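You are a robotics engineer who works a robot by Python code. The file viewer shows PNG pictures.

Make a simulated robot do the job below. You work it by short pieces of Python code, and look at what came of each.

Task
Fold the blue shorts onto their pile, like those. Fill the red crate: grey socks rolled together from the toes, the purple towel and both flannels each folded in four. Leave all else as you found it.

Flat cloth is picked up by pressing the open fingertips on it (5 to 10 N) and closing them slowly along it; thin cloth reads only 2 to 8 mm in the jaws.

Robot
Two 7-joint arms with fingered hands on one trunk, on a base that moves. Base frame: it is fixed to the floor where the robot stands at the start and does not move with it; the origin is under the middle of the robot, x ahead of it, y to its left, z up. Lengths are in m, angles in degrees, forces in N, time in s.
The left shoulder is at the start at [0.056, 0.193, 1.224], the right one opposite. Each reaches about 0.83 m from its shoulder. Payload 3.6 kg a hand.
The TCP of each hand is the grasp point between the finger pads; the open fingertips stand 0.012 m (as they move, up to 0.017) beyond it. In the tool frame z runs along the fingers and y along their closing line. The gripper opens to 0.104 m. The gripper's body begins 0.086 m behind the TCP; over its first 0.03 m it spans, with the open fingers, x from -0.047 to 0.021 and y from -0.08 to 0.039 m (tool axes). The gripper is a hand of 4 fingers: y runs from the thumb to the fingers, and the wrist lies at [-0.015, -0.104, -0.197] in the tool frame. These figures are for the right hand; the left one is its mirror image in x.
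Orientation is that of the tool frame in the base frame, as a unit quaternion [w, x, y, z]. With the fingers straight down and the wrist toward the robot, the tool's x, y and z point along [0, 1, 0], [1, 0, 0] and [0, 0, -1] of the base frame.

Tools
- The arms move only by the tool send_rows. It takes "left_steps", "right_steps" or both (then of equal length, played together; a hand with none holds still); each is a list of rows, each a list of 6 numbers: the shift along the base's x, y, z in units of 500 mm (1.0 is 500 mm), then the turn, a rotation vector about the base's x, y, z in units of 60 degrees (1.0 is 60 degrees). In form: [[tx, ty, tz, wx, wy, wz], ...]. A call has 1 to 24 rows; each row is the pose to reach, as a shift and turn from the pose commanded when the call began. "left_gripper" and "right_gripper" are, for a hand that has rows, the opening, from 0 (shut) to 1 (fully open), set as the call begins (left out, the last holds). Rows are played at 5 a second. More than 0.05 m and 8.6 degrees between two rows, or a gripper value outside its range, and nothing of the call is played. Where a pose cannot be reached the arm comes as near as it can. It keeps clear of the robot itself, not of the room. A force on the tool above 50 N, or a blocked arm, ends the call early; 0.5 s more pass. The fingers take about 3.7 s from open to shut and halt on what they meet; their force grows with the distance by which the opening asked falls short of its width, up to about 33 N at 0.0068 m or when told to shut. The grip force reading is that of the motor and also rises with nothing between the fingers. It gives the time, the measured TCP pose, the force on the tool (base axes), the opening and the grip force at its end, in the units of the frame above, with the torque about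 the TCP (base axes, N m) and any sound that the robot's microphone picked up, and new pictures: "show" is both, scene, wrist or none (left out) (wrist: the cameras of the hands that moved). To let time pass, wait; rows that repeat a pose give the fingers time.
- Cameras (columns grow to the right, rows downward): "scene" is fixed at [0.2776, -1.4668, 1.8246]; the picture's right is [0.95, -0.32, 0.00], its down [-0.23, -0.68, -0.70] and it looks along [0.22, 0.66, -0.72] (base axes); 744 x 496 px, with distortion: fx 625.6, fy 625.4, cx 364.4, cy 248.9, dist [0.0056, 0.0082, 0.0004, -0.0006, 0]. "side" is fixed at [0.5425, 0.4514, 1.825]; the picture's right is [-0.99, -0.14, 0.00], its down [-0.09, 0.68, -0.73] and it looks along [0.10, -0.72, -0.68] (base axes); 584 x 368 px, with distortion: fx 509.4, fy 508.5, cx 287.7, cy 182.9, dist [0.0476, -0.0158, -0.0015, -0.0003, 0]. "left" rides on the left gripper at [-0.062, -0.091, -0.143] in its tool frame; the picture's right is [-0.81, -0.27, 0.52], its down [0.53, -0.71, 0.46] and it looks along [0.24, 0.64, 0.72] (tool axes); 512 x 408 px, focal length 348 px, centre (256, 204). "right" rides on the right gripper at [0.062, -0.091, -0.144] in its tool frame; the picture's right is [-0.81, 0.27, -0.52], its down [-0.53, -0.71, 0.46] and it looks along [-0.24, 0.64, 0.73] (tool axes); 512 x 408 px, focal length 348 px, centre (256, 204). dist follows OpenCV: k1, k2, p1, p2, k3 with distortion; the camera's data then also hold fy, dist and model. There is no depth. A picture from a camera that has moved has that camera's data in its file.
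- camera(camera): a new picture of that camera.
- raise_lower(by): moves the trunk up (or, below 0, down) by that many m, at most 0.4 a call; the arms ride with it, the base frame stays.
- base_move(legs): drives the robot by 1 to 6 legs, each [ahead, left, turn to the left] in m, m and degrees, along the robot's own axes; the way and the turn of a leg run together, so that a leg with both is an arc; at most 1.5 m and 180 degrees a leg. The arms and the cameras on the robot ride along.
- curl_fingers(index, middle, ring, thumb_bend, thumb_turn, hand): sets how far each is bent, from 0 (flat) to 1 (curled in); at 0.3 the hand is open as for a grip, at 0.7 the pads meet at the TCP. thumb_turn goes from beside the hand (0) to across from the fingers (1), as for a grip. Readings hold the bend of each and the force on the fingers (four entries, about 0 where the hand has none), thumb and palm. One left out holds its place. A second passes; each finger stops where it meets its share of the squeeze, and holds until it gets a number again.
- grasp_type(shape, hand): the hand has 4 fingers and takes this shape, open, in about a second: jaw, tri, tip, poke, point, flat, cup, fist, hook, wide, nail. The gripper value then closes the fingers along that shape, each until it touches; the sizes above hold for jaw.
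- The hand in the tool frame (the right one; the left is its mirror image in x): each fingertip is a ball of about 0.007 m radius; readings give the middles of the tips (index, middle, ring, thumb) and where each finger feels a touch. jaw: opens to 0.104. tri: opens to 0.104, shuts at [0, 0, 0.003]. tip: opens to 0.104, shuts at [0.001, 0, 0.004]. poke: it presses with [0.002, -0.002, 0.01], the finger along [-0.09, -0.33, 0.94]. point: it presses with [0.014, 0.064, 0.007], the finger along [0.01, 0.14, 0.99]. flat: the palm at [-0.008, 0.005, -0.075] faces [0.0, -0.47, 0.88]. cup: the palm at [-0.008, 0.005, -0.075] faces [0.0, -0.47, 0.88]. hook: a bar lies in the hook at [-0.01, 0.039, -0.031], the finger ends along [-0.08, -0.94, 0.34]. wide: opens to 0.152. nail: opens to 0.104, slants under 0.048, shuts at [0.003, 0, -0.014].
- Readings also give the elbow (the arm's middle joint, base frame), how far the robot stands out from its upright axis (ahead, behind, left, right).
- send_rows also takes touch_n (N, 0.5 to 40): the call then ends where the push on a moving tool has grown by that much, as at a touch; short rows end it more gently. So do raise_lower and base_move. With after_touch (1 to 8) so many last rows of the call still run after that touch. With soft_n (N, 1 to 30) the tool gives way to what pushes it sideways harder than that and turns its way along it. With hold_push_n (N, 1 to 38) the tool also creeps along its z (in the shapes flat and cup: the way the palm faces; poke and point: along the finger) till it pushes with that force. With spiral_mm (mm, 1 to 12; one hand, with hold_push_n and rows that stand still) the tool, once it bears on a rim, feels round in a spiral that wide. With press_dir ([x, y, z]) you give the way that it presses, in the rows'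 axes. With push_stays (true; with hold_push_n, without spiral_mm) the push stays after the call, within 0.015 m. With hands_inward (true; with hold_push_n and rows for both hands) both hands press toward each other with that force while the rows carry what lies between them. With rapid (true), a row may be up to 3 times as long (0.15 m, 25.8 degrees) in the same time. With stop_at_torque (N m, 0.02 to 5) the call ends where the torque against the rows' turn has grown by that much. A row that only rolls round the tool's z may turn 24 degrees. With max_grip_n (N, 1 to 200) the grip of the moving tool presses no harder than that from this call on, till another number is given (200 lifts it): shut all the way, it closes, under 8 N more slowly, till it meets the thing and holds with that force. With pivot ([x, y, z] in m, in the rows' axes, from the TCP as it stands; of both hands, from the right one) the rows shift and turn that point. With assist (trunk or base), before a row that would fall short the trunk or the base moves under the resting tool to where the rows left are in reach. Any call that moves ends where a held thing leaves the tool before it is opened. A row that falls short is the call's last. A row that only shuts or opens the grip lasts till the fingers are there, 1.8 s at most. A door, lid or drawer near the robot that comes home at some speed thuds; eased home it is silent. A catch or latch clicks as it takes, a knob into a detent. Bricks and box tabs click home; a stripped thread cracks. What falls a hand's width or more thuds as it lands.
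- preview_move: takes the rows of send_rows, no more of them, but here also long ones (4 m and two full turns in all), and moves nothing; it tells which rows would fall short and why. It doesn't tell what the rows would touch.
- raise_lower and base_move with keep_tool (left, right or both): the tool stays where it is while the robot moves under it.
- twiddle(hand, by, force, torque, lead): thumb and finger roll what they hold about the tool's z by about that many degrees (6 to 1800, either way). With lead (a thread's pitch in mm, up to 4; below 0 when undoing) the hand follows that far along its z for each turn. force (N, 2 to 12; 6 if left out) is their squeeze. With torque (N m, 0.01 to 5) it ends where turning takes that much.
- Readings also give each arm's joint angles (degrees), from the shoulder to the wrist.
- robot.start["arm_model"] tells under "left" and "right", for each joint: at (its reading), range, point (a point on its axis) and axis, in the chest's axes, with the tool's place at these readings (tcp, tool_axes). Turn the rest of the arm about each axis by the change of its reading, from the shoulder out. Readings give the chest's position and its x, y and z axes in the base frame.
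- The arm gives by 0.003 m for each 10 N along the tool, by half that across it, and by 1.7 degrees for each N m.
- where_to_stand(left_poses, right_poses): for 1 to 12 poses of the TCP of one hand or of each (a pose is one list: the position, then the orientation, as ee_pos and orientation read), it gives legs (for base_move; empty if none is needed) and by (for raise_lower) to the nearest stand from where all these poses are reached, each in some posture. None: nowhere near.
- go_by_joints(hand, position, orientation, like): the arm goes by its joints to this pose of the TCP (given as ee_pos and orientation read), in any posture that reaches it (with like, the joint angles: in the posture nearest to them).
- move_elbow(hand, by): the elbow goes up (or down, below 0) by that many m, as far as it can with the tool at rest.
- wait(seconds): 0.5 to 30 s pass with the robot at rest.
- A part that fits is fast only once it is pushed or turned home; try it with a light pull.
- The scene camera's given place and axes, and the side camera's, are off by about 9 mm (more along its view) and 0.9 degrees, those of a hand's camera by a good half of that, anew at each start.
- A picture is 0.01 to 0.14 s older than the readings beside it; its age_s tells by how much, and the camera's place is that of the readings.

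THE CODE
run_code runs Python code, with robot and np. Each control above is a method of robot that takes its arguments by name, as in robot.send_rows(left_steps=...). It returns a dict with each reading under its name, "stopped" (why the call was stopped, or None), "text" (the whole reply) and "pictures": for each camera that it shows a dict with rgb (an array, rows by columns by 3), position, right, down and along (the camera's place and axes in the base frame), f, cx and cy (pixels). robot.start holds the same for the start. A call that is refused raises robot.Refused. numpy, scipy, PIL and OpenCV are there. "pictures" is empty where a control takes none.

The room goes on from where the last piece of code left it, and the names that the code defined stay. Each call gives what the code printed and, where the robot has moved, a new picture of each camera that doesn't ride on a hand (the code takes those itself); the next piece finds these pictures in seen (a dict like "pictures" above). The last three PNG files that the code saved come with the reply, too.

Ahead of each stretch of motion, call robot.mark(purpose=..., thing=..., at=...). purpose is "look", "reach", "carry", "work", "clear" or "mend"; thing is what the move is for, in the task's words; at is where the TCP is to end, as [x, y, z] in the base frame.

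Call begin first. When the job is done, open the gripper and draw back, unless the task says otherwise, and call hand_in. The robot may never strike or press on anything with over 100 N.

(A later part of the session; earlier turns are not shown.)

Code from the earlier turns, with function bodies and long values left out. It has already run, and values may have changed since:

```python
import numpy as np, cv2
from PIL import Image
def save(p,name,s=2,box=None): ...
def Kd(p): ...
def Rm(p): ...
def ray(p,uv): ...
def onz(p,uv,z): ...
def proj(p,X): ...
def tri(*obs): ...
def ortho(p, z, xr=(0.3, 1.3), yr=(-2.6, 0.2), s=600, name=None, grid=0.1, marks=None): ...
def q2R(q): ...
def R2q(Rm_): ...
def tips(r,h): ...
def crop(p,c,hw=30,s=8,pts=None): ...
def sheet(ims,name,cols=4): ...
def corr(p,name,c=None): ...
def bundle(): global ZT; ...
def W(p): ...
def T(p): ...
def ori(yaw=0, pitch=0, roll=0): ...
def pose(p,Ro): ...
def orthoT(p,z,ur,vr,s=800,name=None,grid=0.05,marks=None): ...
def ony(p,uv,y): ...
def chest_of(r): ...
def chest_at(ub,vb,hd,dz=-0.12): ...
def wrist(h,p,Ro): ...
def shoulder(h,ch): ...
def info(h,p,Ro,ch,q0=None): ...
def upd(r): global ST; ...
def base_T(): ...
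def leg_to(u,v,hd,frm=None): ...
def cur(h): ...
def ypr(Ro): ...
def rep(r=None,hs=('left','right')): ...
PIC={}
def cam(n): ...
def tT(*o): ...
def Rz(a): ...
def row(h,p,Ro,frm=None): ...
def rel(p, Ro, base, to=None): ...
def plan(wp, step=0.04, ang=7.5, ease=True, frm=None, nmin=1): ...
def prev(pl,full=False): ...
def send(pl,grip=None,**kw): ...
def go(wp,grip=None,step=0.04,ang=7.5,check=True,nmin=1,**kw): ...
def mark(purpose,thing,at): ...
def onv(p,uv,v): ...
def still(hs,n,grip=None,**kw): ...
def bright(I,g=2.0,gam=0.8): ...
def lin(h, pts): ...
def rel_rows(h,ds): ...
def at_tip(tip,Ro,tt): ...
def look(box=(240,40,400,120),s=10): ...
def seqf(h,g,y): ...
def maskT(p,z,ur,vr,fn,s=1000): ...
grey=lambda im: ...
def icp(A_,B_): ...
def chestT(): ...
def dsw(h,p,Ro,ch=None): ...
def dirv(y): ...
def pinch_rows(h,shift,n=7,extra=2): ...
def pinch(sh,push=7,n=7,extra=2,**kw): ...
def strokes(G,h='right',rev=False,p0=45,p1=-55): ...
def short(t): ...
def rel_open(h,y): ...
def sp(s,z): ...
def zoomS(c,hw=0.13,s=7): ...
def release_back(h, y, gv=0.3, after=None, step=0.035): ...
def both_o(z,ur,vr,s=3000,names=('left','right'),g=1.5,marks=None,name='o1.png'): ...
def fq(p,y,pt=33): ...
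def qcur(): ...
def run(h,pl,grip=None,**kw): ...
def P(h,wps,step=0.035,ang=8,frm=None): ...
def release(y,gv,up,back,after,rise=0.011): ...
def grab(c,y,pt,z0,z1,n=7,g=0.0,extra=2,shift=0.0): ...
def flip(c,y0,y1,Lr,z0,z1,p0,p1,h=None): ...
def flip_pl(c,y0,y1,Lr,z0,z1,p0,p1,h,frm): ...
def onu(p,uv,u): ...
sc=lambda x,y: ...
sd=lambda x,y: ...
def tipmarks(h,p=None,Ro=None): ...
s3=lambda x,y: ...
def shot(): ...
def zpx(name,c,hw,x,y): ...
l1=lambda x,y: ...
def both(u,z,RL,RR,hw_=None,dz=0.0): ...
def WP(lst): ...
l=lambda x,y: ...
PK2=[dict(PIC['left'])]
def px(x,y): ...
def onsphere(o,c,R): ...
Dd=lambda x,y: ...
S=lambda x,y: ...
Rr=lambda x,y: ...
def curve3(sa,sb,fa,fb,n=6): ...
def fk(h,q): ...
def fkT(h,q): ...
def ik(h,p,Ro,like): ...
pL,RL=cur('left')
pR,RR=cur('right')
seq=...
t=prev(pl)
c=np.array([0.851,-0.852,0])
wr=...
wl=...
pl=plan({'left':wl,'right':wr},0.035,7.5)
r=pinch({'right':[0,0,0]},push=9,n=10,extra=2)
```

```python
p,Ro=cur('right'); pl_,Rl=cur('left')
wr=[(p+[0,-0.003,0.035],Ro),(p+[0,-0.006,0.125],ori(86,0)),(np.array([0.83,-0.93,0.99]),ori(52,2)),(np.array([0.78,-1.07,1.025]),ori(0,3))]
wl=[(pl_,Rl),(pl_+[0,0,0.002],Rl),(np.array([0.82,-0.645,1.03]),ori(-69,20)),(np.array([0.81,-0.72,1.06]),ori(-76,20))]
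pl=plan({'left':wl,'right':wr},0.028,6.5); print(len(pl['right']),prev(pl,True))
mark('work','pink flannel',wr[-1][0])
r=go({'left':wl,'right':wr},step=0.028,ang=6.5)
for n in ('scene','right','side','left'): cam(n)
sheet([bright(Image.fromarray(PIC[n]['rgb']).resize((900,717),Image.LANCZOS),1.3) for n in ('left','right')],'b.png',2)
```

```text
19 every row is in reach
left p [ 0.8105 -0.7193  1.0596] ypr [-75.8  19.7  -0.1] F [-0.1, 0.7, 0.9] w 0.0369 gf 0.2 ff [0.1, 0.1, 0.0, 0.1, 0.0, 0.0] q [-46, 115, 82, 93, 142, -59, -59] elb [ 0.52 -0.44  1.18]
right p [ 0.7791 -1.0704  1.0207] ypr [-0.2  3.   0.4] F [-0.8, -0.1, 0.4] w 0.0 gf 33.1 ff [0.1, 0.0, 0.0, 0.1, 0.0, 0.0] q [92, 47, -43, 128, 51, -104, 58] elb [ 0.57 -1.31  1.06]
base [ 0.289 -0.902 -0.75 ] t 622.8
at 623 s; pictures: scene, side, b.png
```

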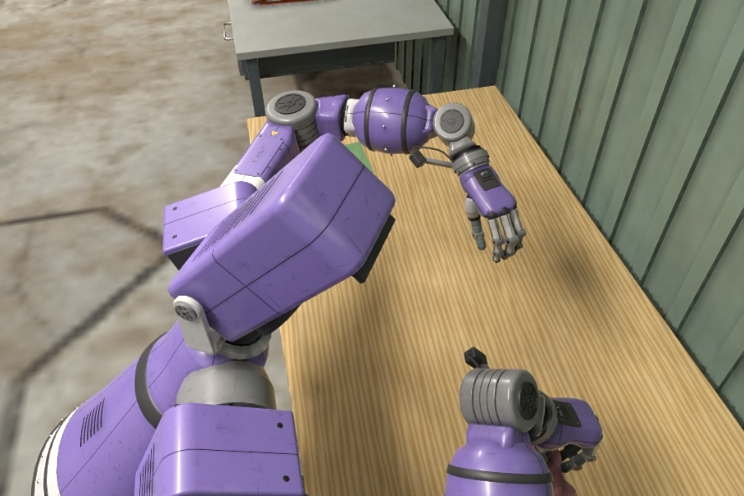

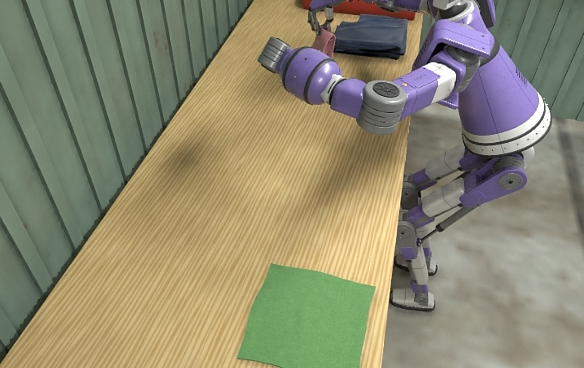

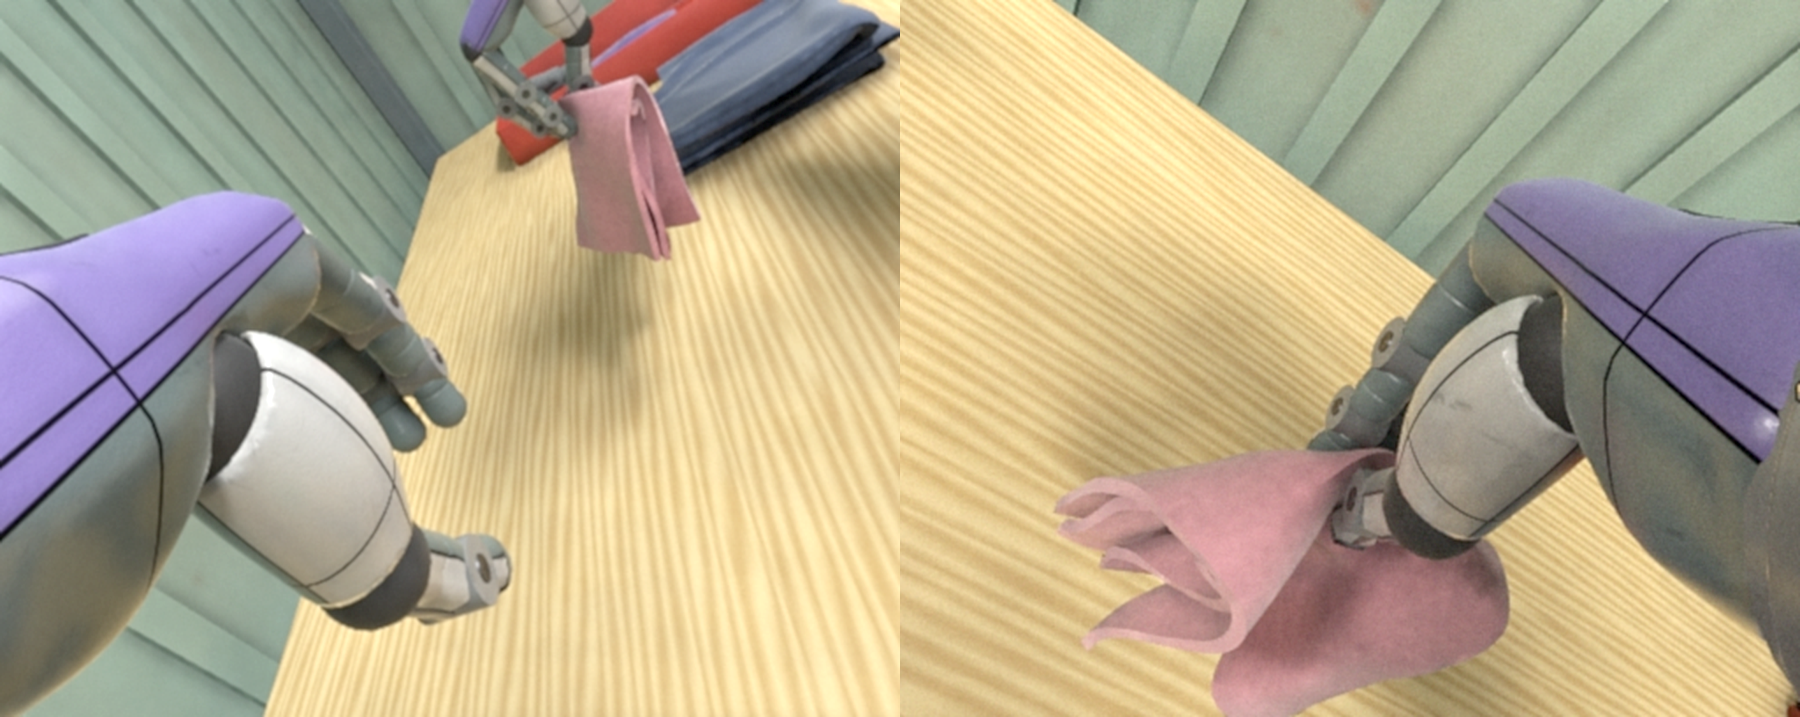

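```python
mark('carry','pink flannel',[0.74,-1.81,1.02])
r=upd(robot.base_move(legs=[leg_to(0.235,-1.645,0)])); rep(r,['left','right']); print(r.get('stopped'))
for n in ('right','left'): cam(n)
sheet([bright(Image.fromarray(PIC[n]['rgb']).resize((900,717),Image.LANCZOS),1.4) for n in ('left','right')],'b.png',2)
both_o(0.828,(0.46,0.99),(-2.04,-1.68),s=1700,names=('left','right'),g=1.5,marks=tipmarks('right'),name='o1.png')
```

```text
left p [ 0.7542 -1.4308  1.0597] ypr [-75.1  19.7  -0.1] F [0.1, 0.3, 0.1] w 0.0369 gf 0.0 ff [0.1, 0.0, 0.1, 0.0, 0.0, 0.1] q [-46, 115, 82, 93, 142, -59, -59] elb [ 0.46 -1.16  1.18]
right p [ 0.7272 -1.782   1.0204] ypr [0.6 2.9 0.5] F [-0.6, 0.0, -0.3] w 0.0 gf 32.7 ff [0.0, 0.0, 0.1, 0.0, 0.1, 0.0] q [92, 47, -43, 128, 51, -104, 58] elb [ 0.52 -2.03  1.06]
base [ 0.228 -1.618  0.15 ] t 630.2 
None
at 631 s; pictures: scene, side, b.png, o1.png
```

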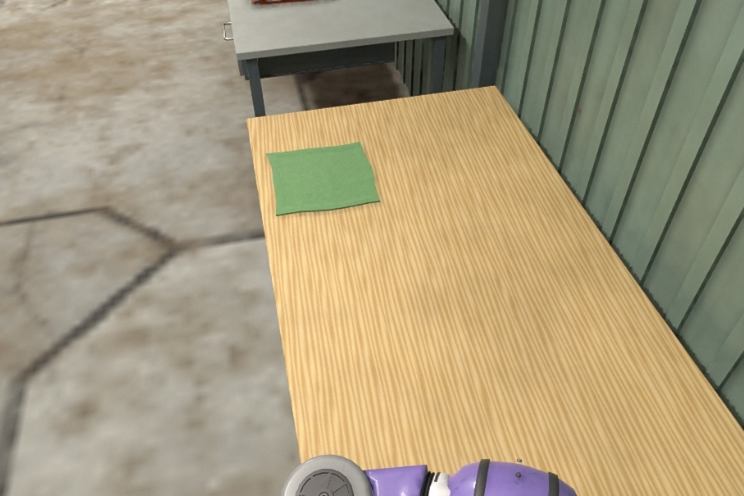

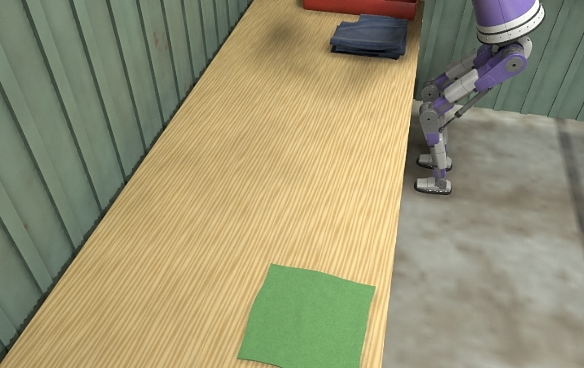

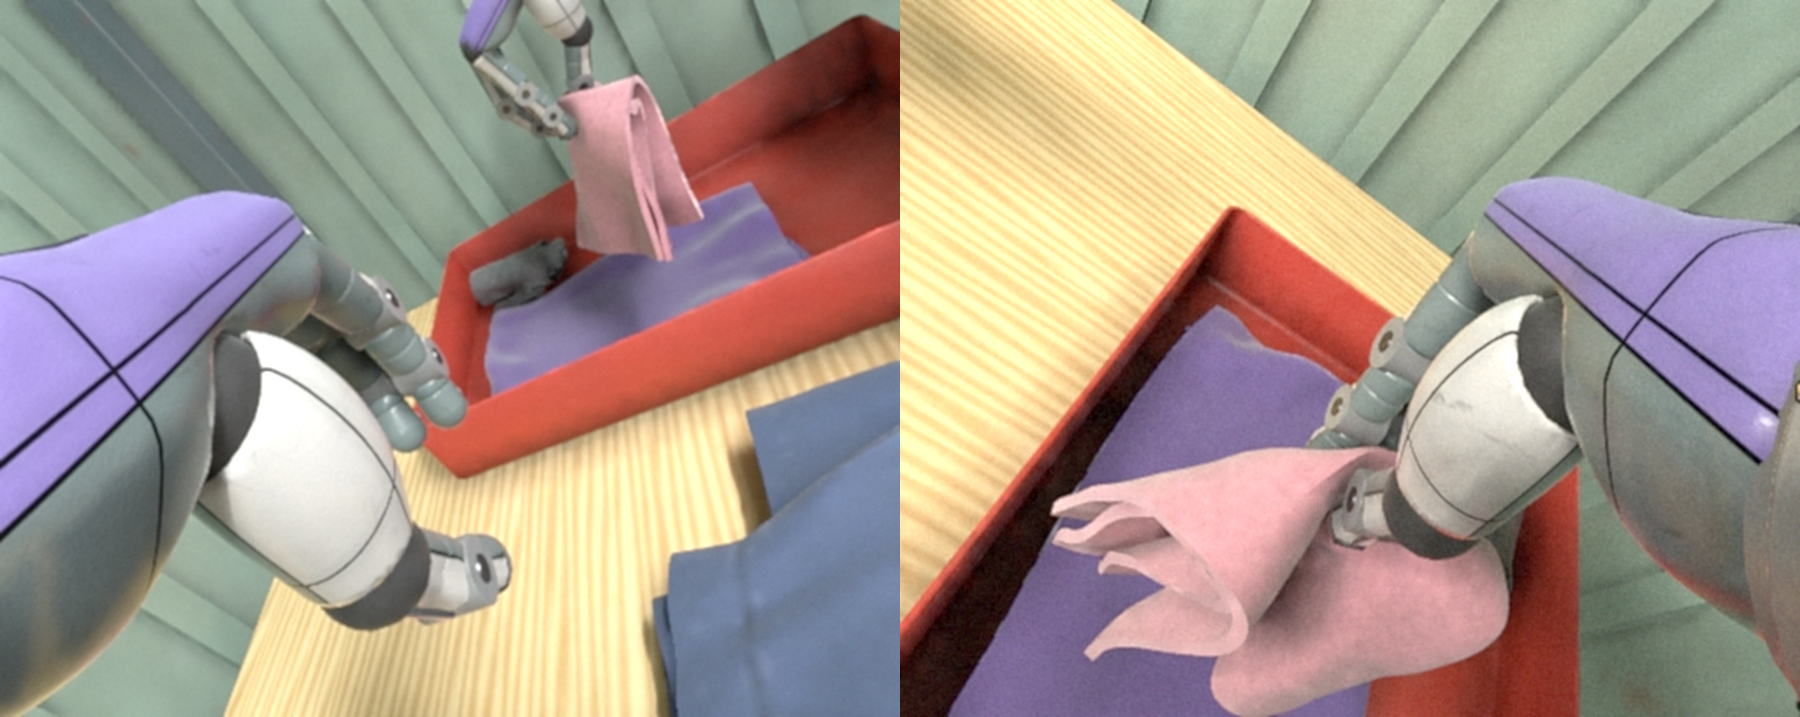

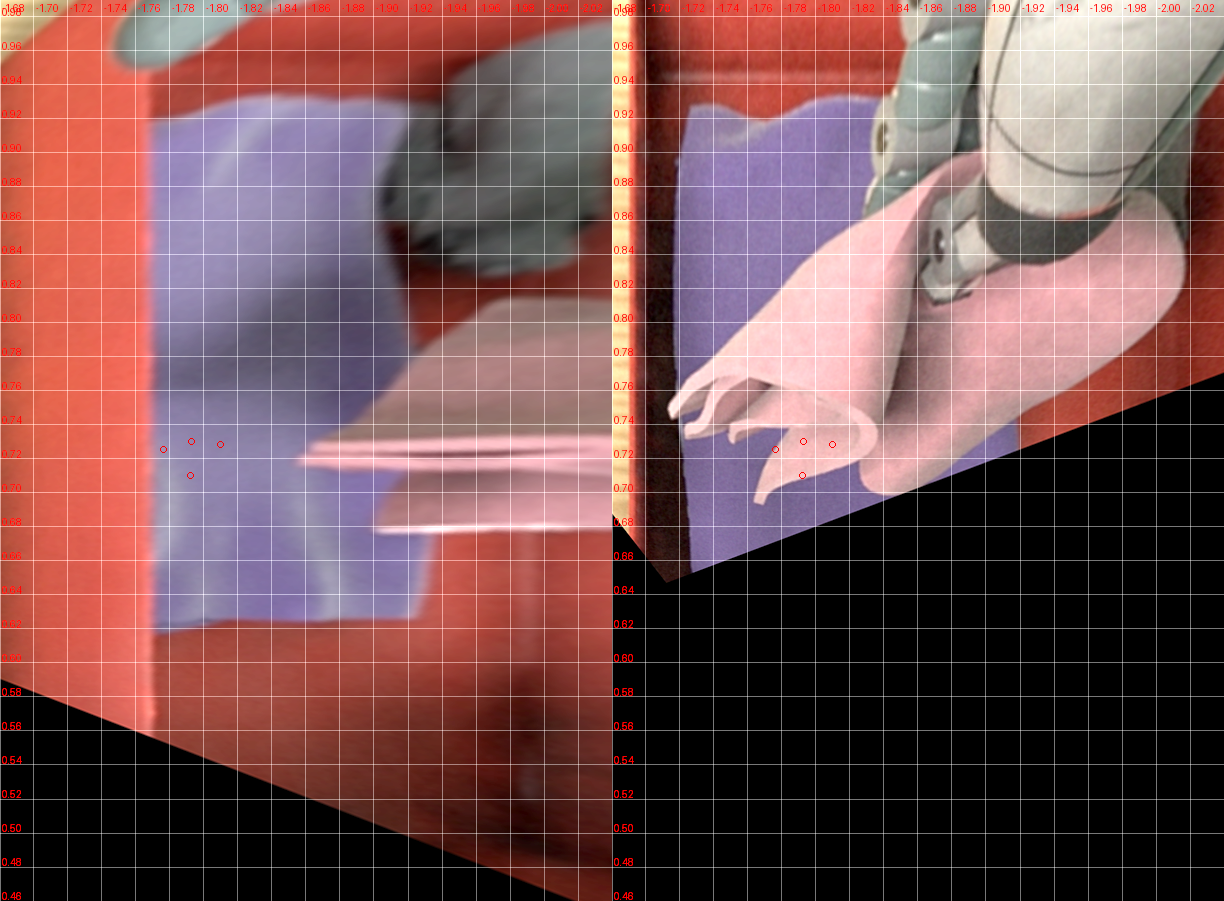

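```python
P0=PK2[0]
print('table far right corner',T(onz(P0,px(805,113),0.802)).round(3), T(onz(P0,px(895,90),0.802)).round(3))
L=PIC['left']
print('near right rim corner',T(onz(L,px(860,16),0.881)).round(3),'floor corner',T(onz(L,px(872,88),0.806)).round(3))
sd=PIC['side']
print('end wall foot',T(onz(sd,(470,106),0.0)).round(3),T(onz(sd,(580,117),0.0)).round(3))
print('crate near foot (side cam)',T(onz(sd,(414,19),0.802)).round(3),'far',T(onz(sd,(304,9),0.802)).round(3))
bright(Image.fromarray(L['rgb']).crop((380,0,512,160)).resize((924,1120),Image.BICUBIC),2.0).save('z.png')
vv=-1.943
lay=[(0.455,1.0,0),(0.44,0.972,0),(0.455,0.955,0),(0.50,0.94,0),(0.55,0.90,-3),(0.585,0.858,-8),(0.60,0.832,-12)]
for B in ((0.02,-1.70,0),(-0.01,-1.70,0)):
    l2=[rel((u,vv,z),ori(0,pt),B) for u,z,pt in lay]
    print([round(float(dsw('right',*w)),3) for w in l2],prev(plan({'right':l2},0.025,6),True)[:250])
```

```text
table far right corner [ 1.216 -2.091  0.802] [ 1.088 -2.081  0.802]
near right rim corner [ 0.48  -2.024  0.881] floor corner [ 0.487 -2.024  0.806]
end wall foot [ 0.03  -2.333  0.   ] [-0.596 -2.357  0.   ]
crate near foot (side cam) [ 0.463 -1.717  0.802] far [ 0.957 -1.709  0.802]
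[0.267, 0.248, 0.262, 0.306, 0.368, 0.425, 0.458] every row is in reach
[0.296, 0.277, 0.291, 0.336, 0.397, 0.454, 0.487] every row is in reach
at 631 s; pictures: scene, side, z.png
```

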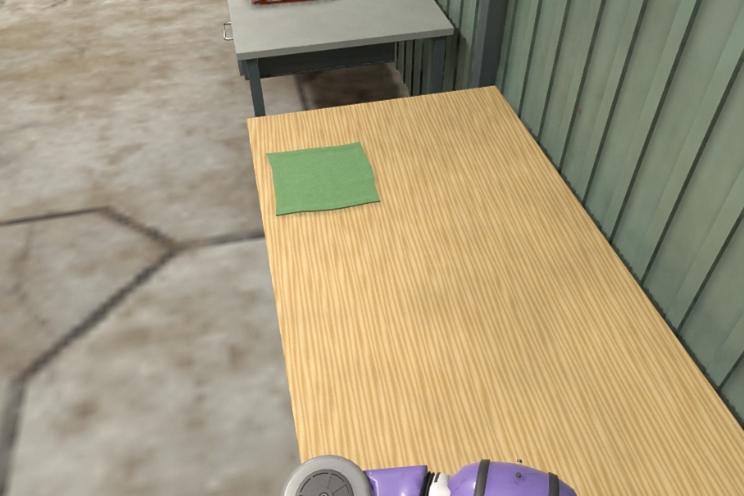

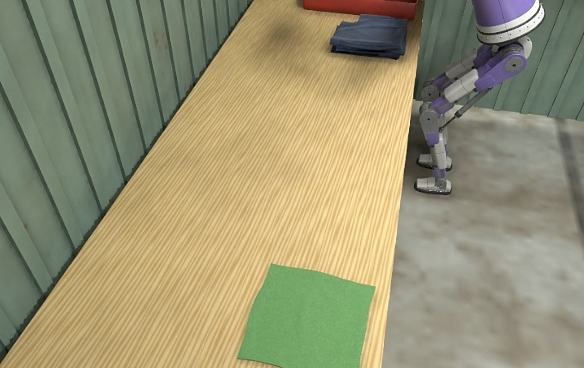

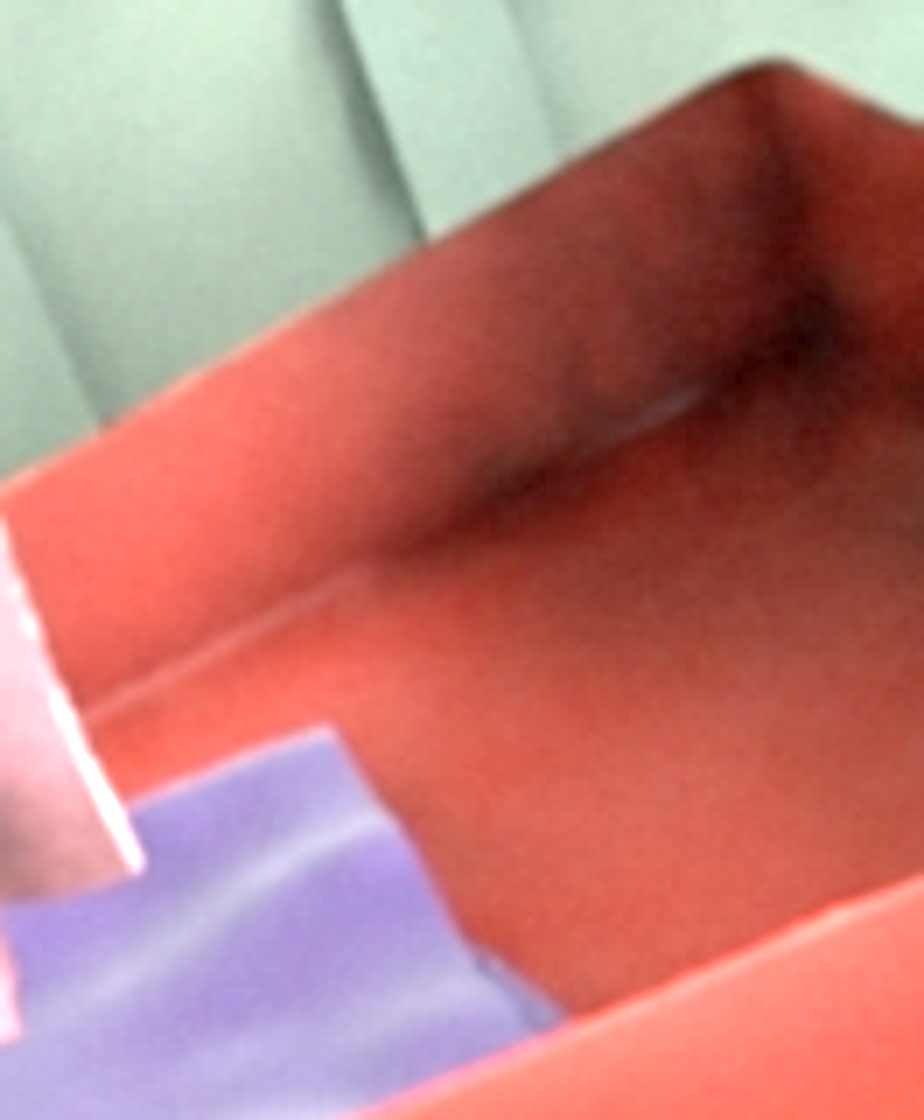

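```python
import inspect
print(base_T())
print(cur('right'),cur('left'))
for n in ['scene','side','left','right']:
    cam(n)
from PIL import Image
Image.fromarray(PIC['right']['rgb']).resize((900,717)).save('r.png')
Image.fromarray(PIC['left']['rgb']).resize((900,717)).save('l.png')
Image.fromarray(PIC['scene']['rgb']).resize((1488,992)).save('s.png')
```

```text
(np.float64(0.2275202800899842), np.float64(-1.6177356929201308), np.float64(0.15000000000000036))
(array([ 0.7272, -1.782 ,  1.0204]), array([[-0.0113,  0.9987,  0.0505],
       [ 0.9999,  0.0109,  0.0087],
       [ 0.0081,  0.0506, -0.9987]])) (array([ 0.7542, -1.4308,  1.0597]), array([[ 0.9665,  0.2421,  0.0848],
       [ 0.2565, -0.9095, -0.3271],
       [-0.0021,  0.3379, -0.9412]]))
at 631 s; pictures: r.png, l.png, s.png
```

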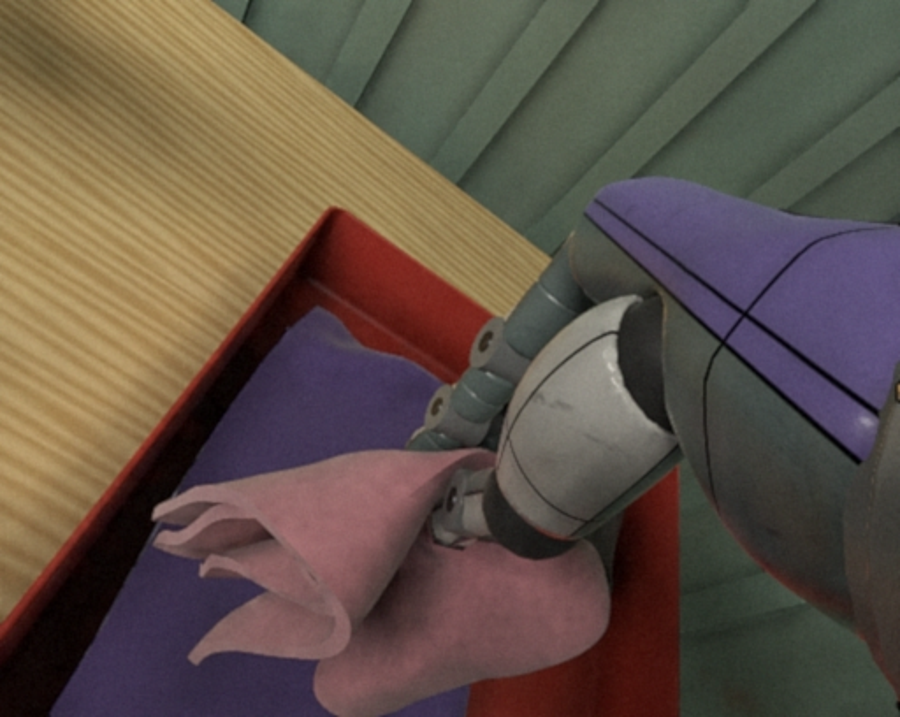

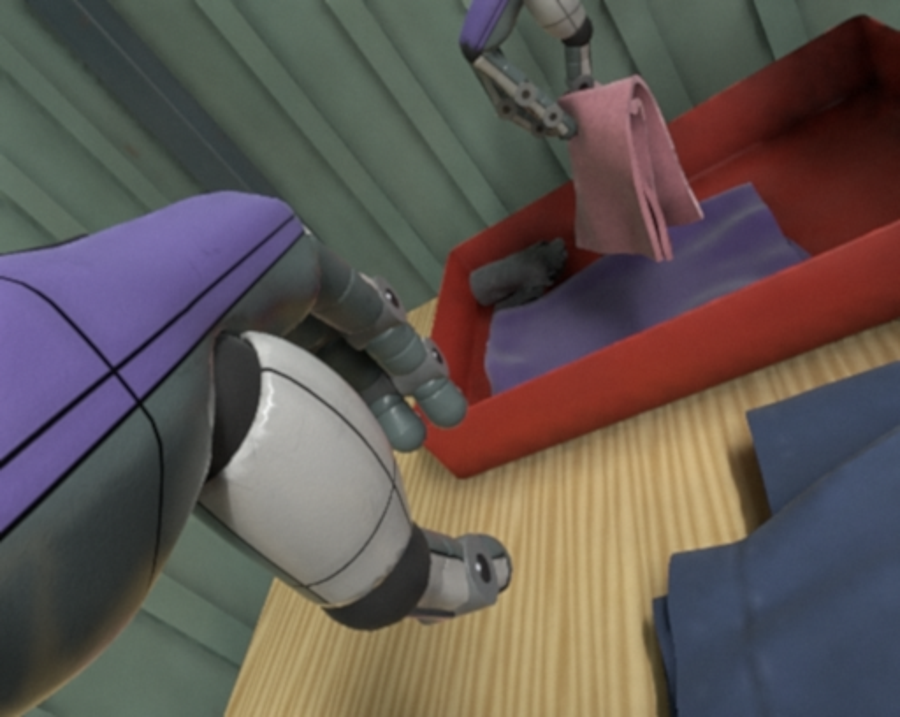

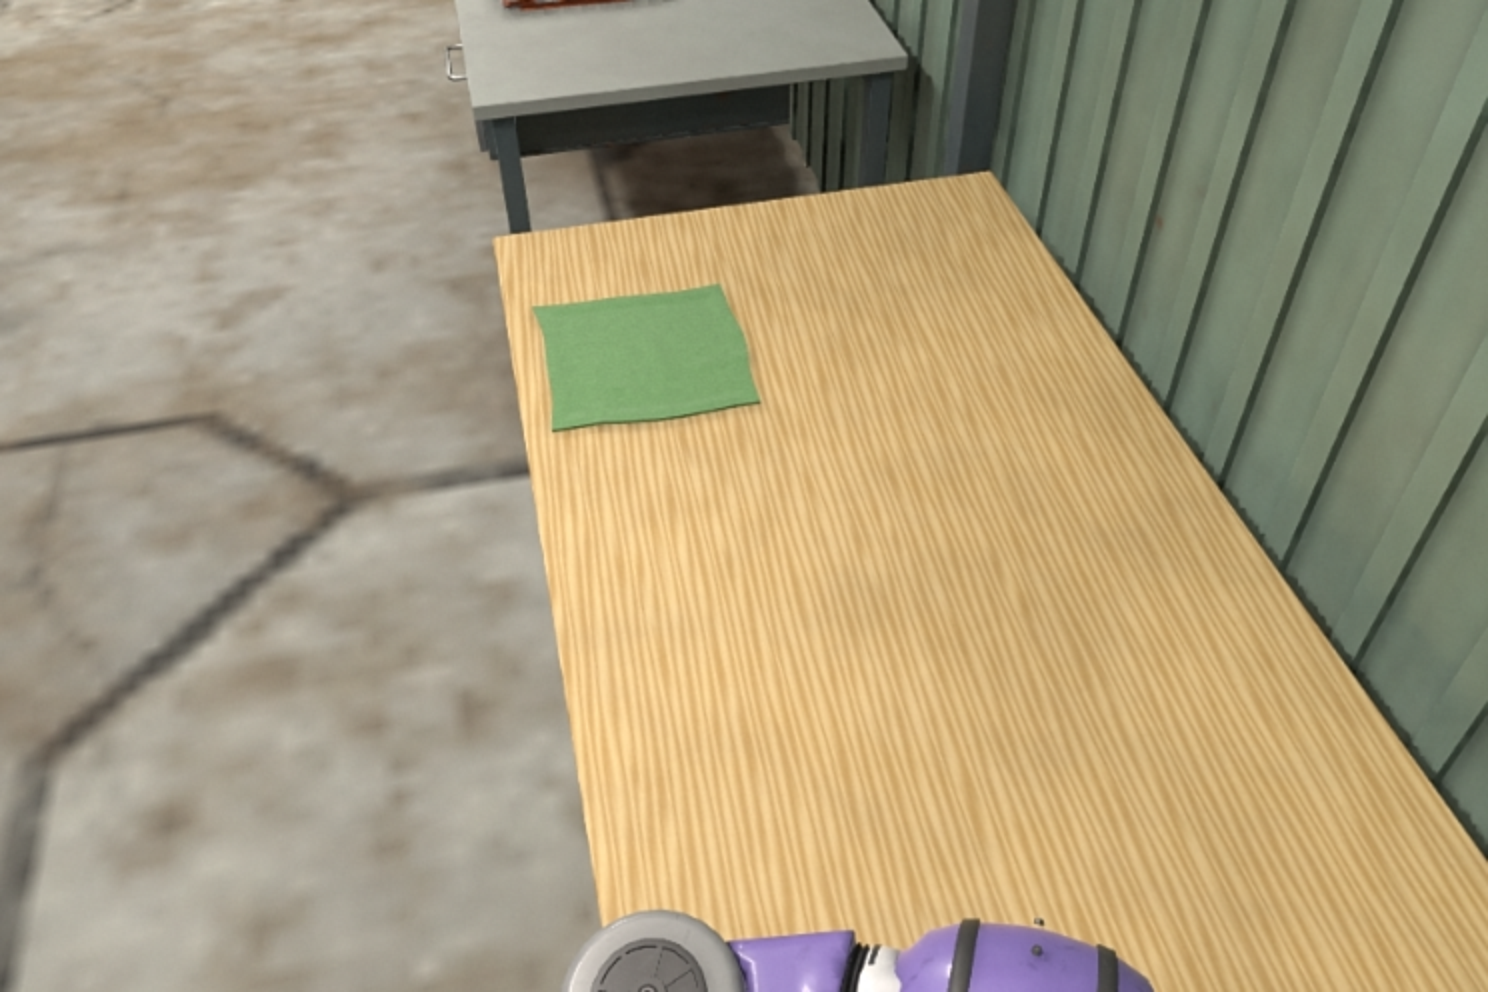

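```python
mark('carry','pink flannel',(0.60,-1.943,0.832))
r=upd(robot.base_move(legs=[leg_to(0.0,-1.70,0)])); rep(r)
for n in ['side','left','right']: cam(n)
Image.fromarray(PIC['right']['rgb']).resize((900,717)).save('r.png')
Image.fromarray(PIC['left']['rgb']).resize((900,717)).save('l.png')
Image.fromarray(PIC['side']['rgb']).resize((1168,736)).save('s.png')
```

```text
left p [ 0.5287 -1.511   1.0599] ypr [-75.1  19.7  -0.1] F [0.1, 0.8, 0.6] w 0.0369 gf 0.1 ff [0.1, 0.1, 0.0, 0.0, 0.0, 0.1] q [-46, 115, 82, 93, 142, -59, -59] elb [ 0.24 -1.24  1.18]
right p [ 0.5016 -1.8623  1.0207] ypr [0.6 2.9 0.3] F [-0.6, 0.3, 0.1] w 0.0 gf 33.1 ff [0.1, 0.0, 0.1, 0.0, 0.0, 0.0] q [92, 47, -43, 128, 51, -104, 58] elb [ 0.29 -2.11  1.06]
base [ 0.003 -1.7   -0.15 ] t 633.4
at 634 s; pictures: scene, side, r.png, l.png, s.png
```

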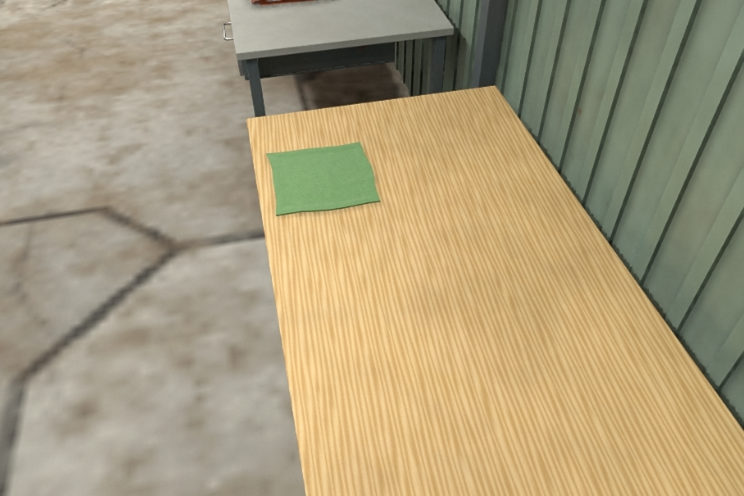

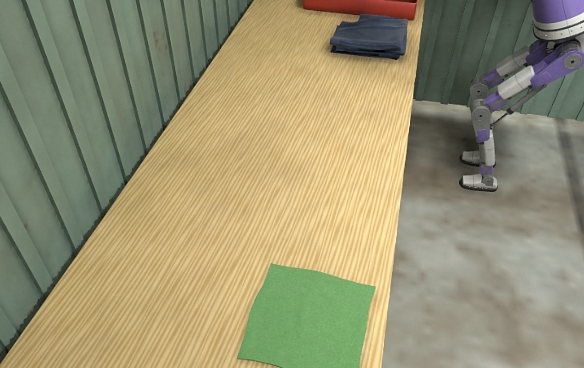

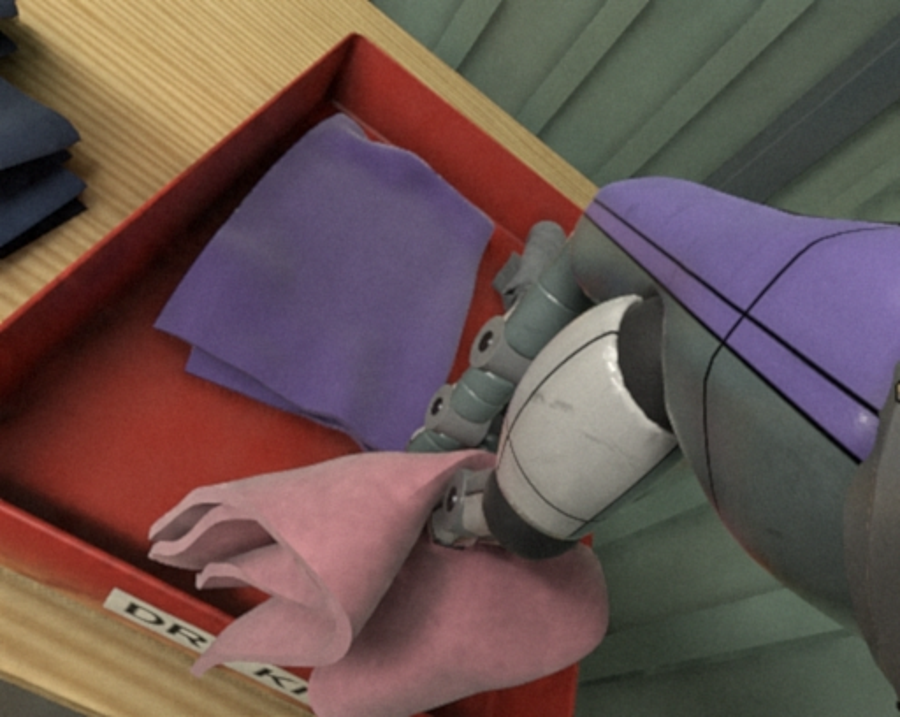

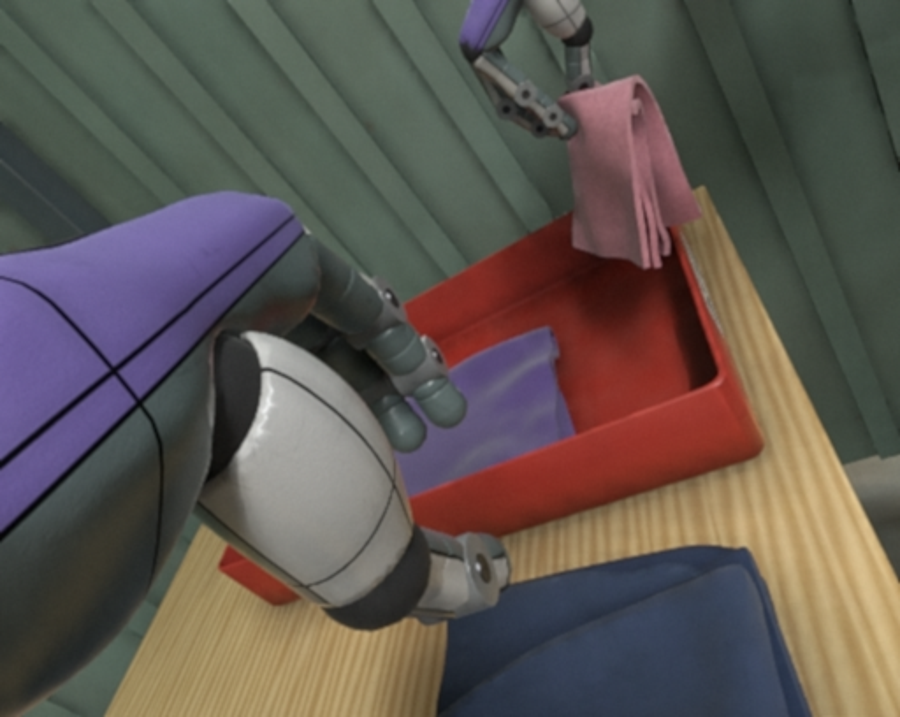

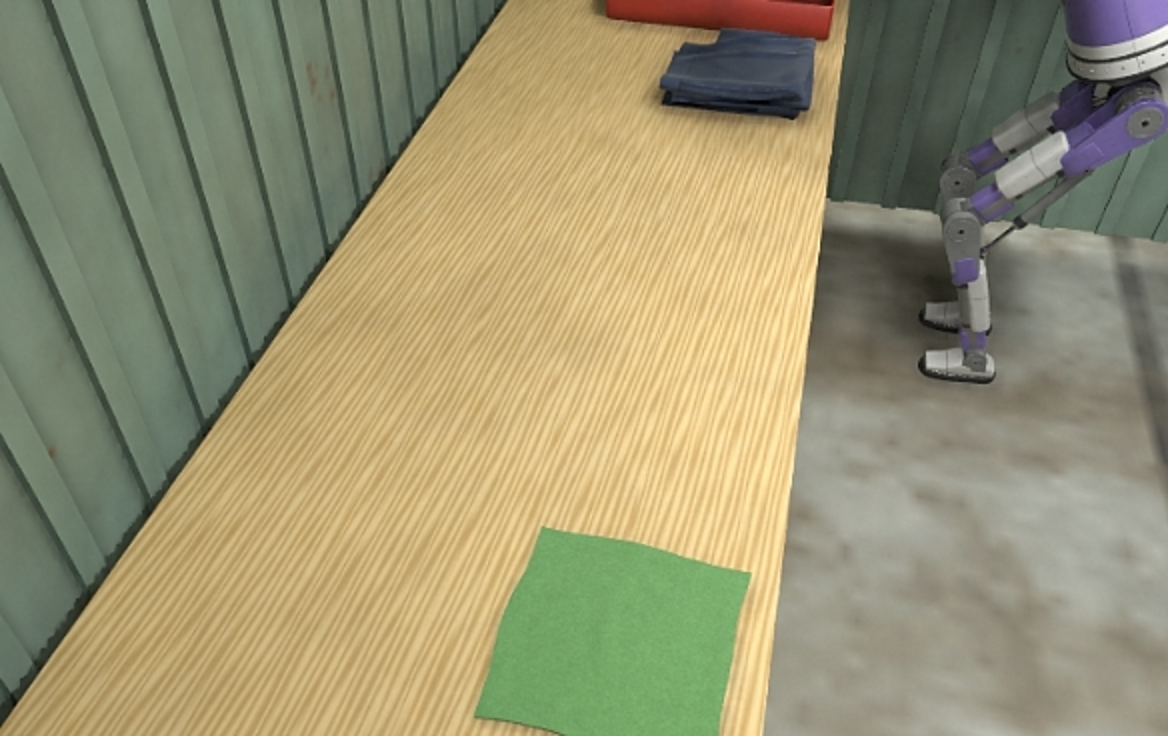

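```python
def crop(n,box,s=1000,g=1.4):
    I=Image.fromarray(PIC[n]['rgb']); k=512/900
    b=[x*k for x in box]
    return bright(I.resize((s,int(s*(b[3]-b[1])/(b[2]-b[0]))),Image.LANCZOS,box=b),g)
crop('right',(130,230,470,480)).save('r.png')
crop('left',(420,290,640,480),900).save('l.png')
both_o(0.815,(0.44,1.0),(-2.06,-1.66),s=1500)
```

```text
at 634 s; pictures: r.png, l.png, o1.png
```

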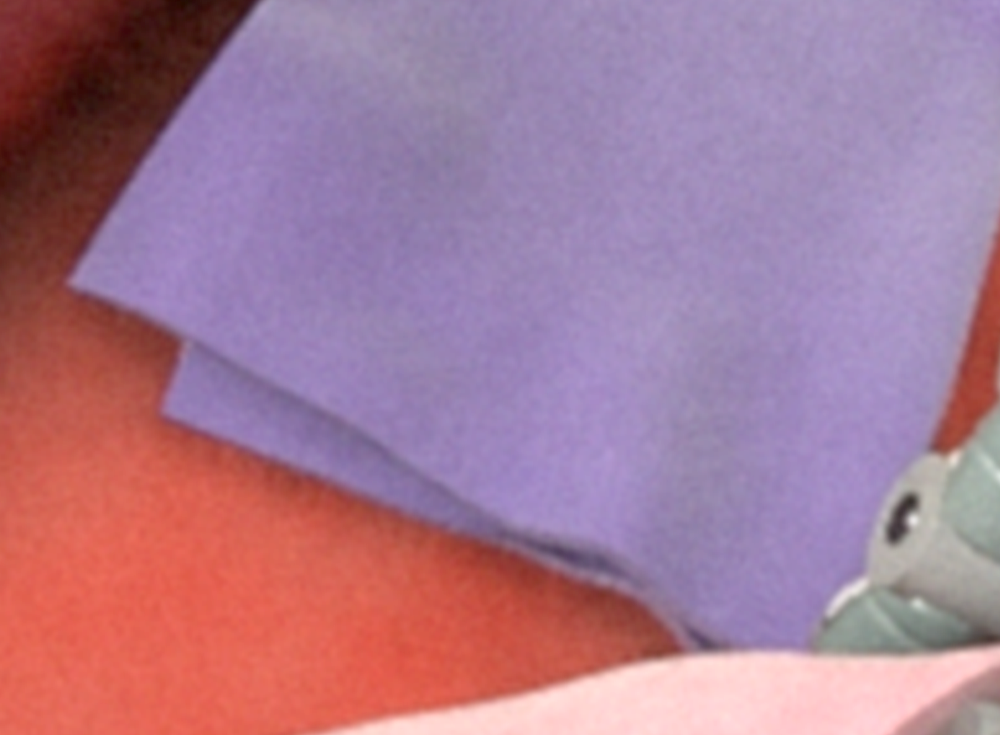

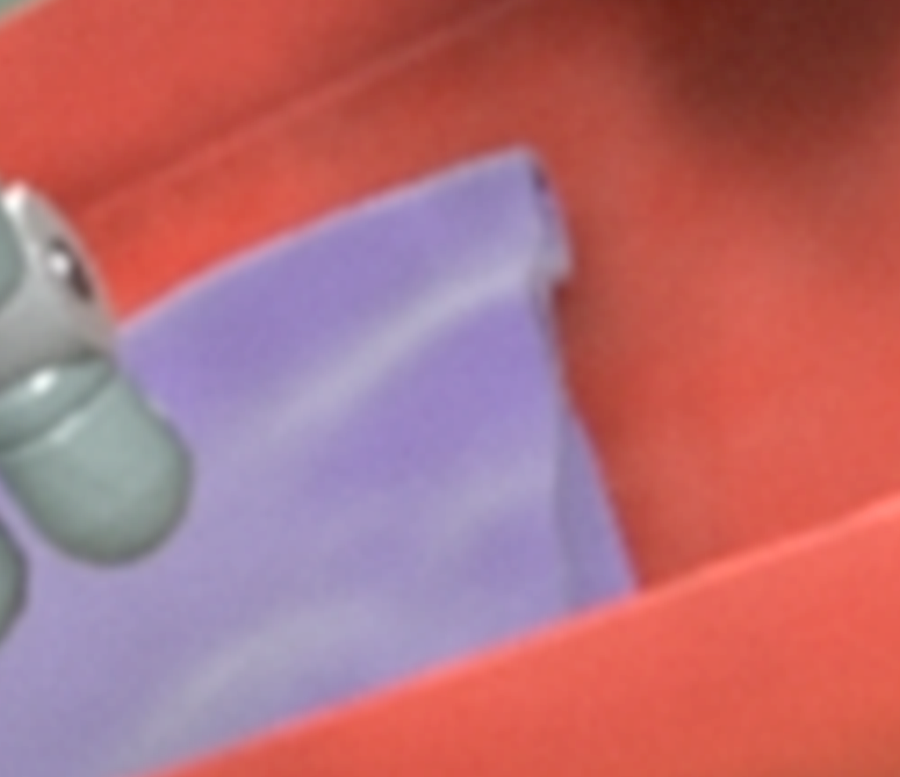

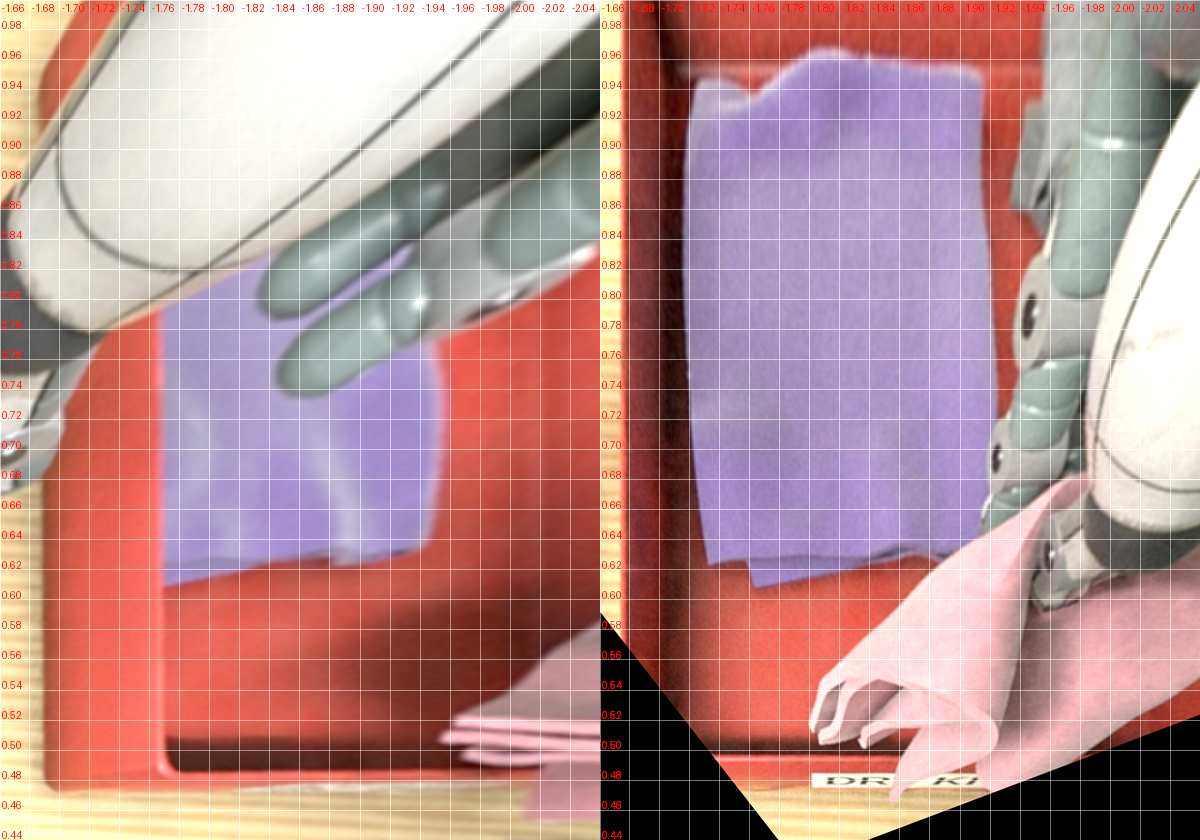

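```python
v0=-1.943
wp=[((0.455,-1.92,1.005),ori(0,1,0)),((0.443,v0,0.975),ori(0,0,0)),((0.455,v0,0.957),ori(0,0,0))]
go({'right':wp},step=0.025)
for n in ['left','right']: cam(n)
Image.fromarray(PIC['right']['rgb']).resize((900,717)).save('r.png')
Image.fromarray(PIC['left']['rgb']).resize((900,717)).save('l.png')
```

```text
STOPPED: stopped in row 6 (right hand): the arm was blocked; the commanded pose is now the measured one
right p [ 0.449  -1.9277  0.9945] ypr [-0.2  0.5 -0.1] F [-0.2, 0.3, -0.1] w 0.0 gf 33.3 ff [0.0, 0.1, 0.1, 0.0, 0.0, 0.1] q [80, 65, -34, 138, 59, -96, 56] elb [ 0.21 -2.17  1.07]
base [ 0.003 -1.7   -0.15 ] t 637.1
at 637 s; pictures: scene, side, r.png, l.png
```

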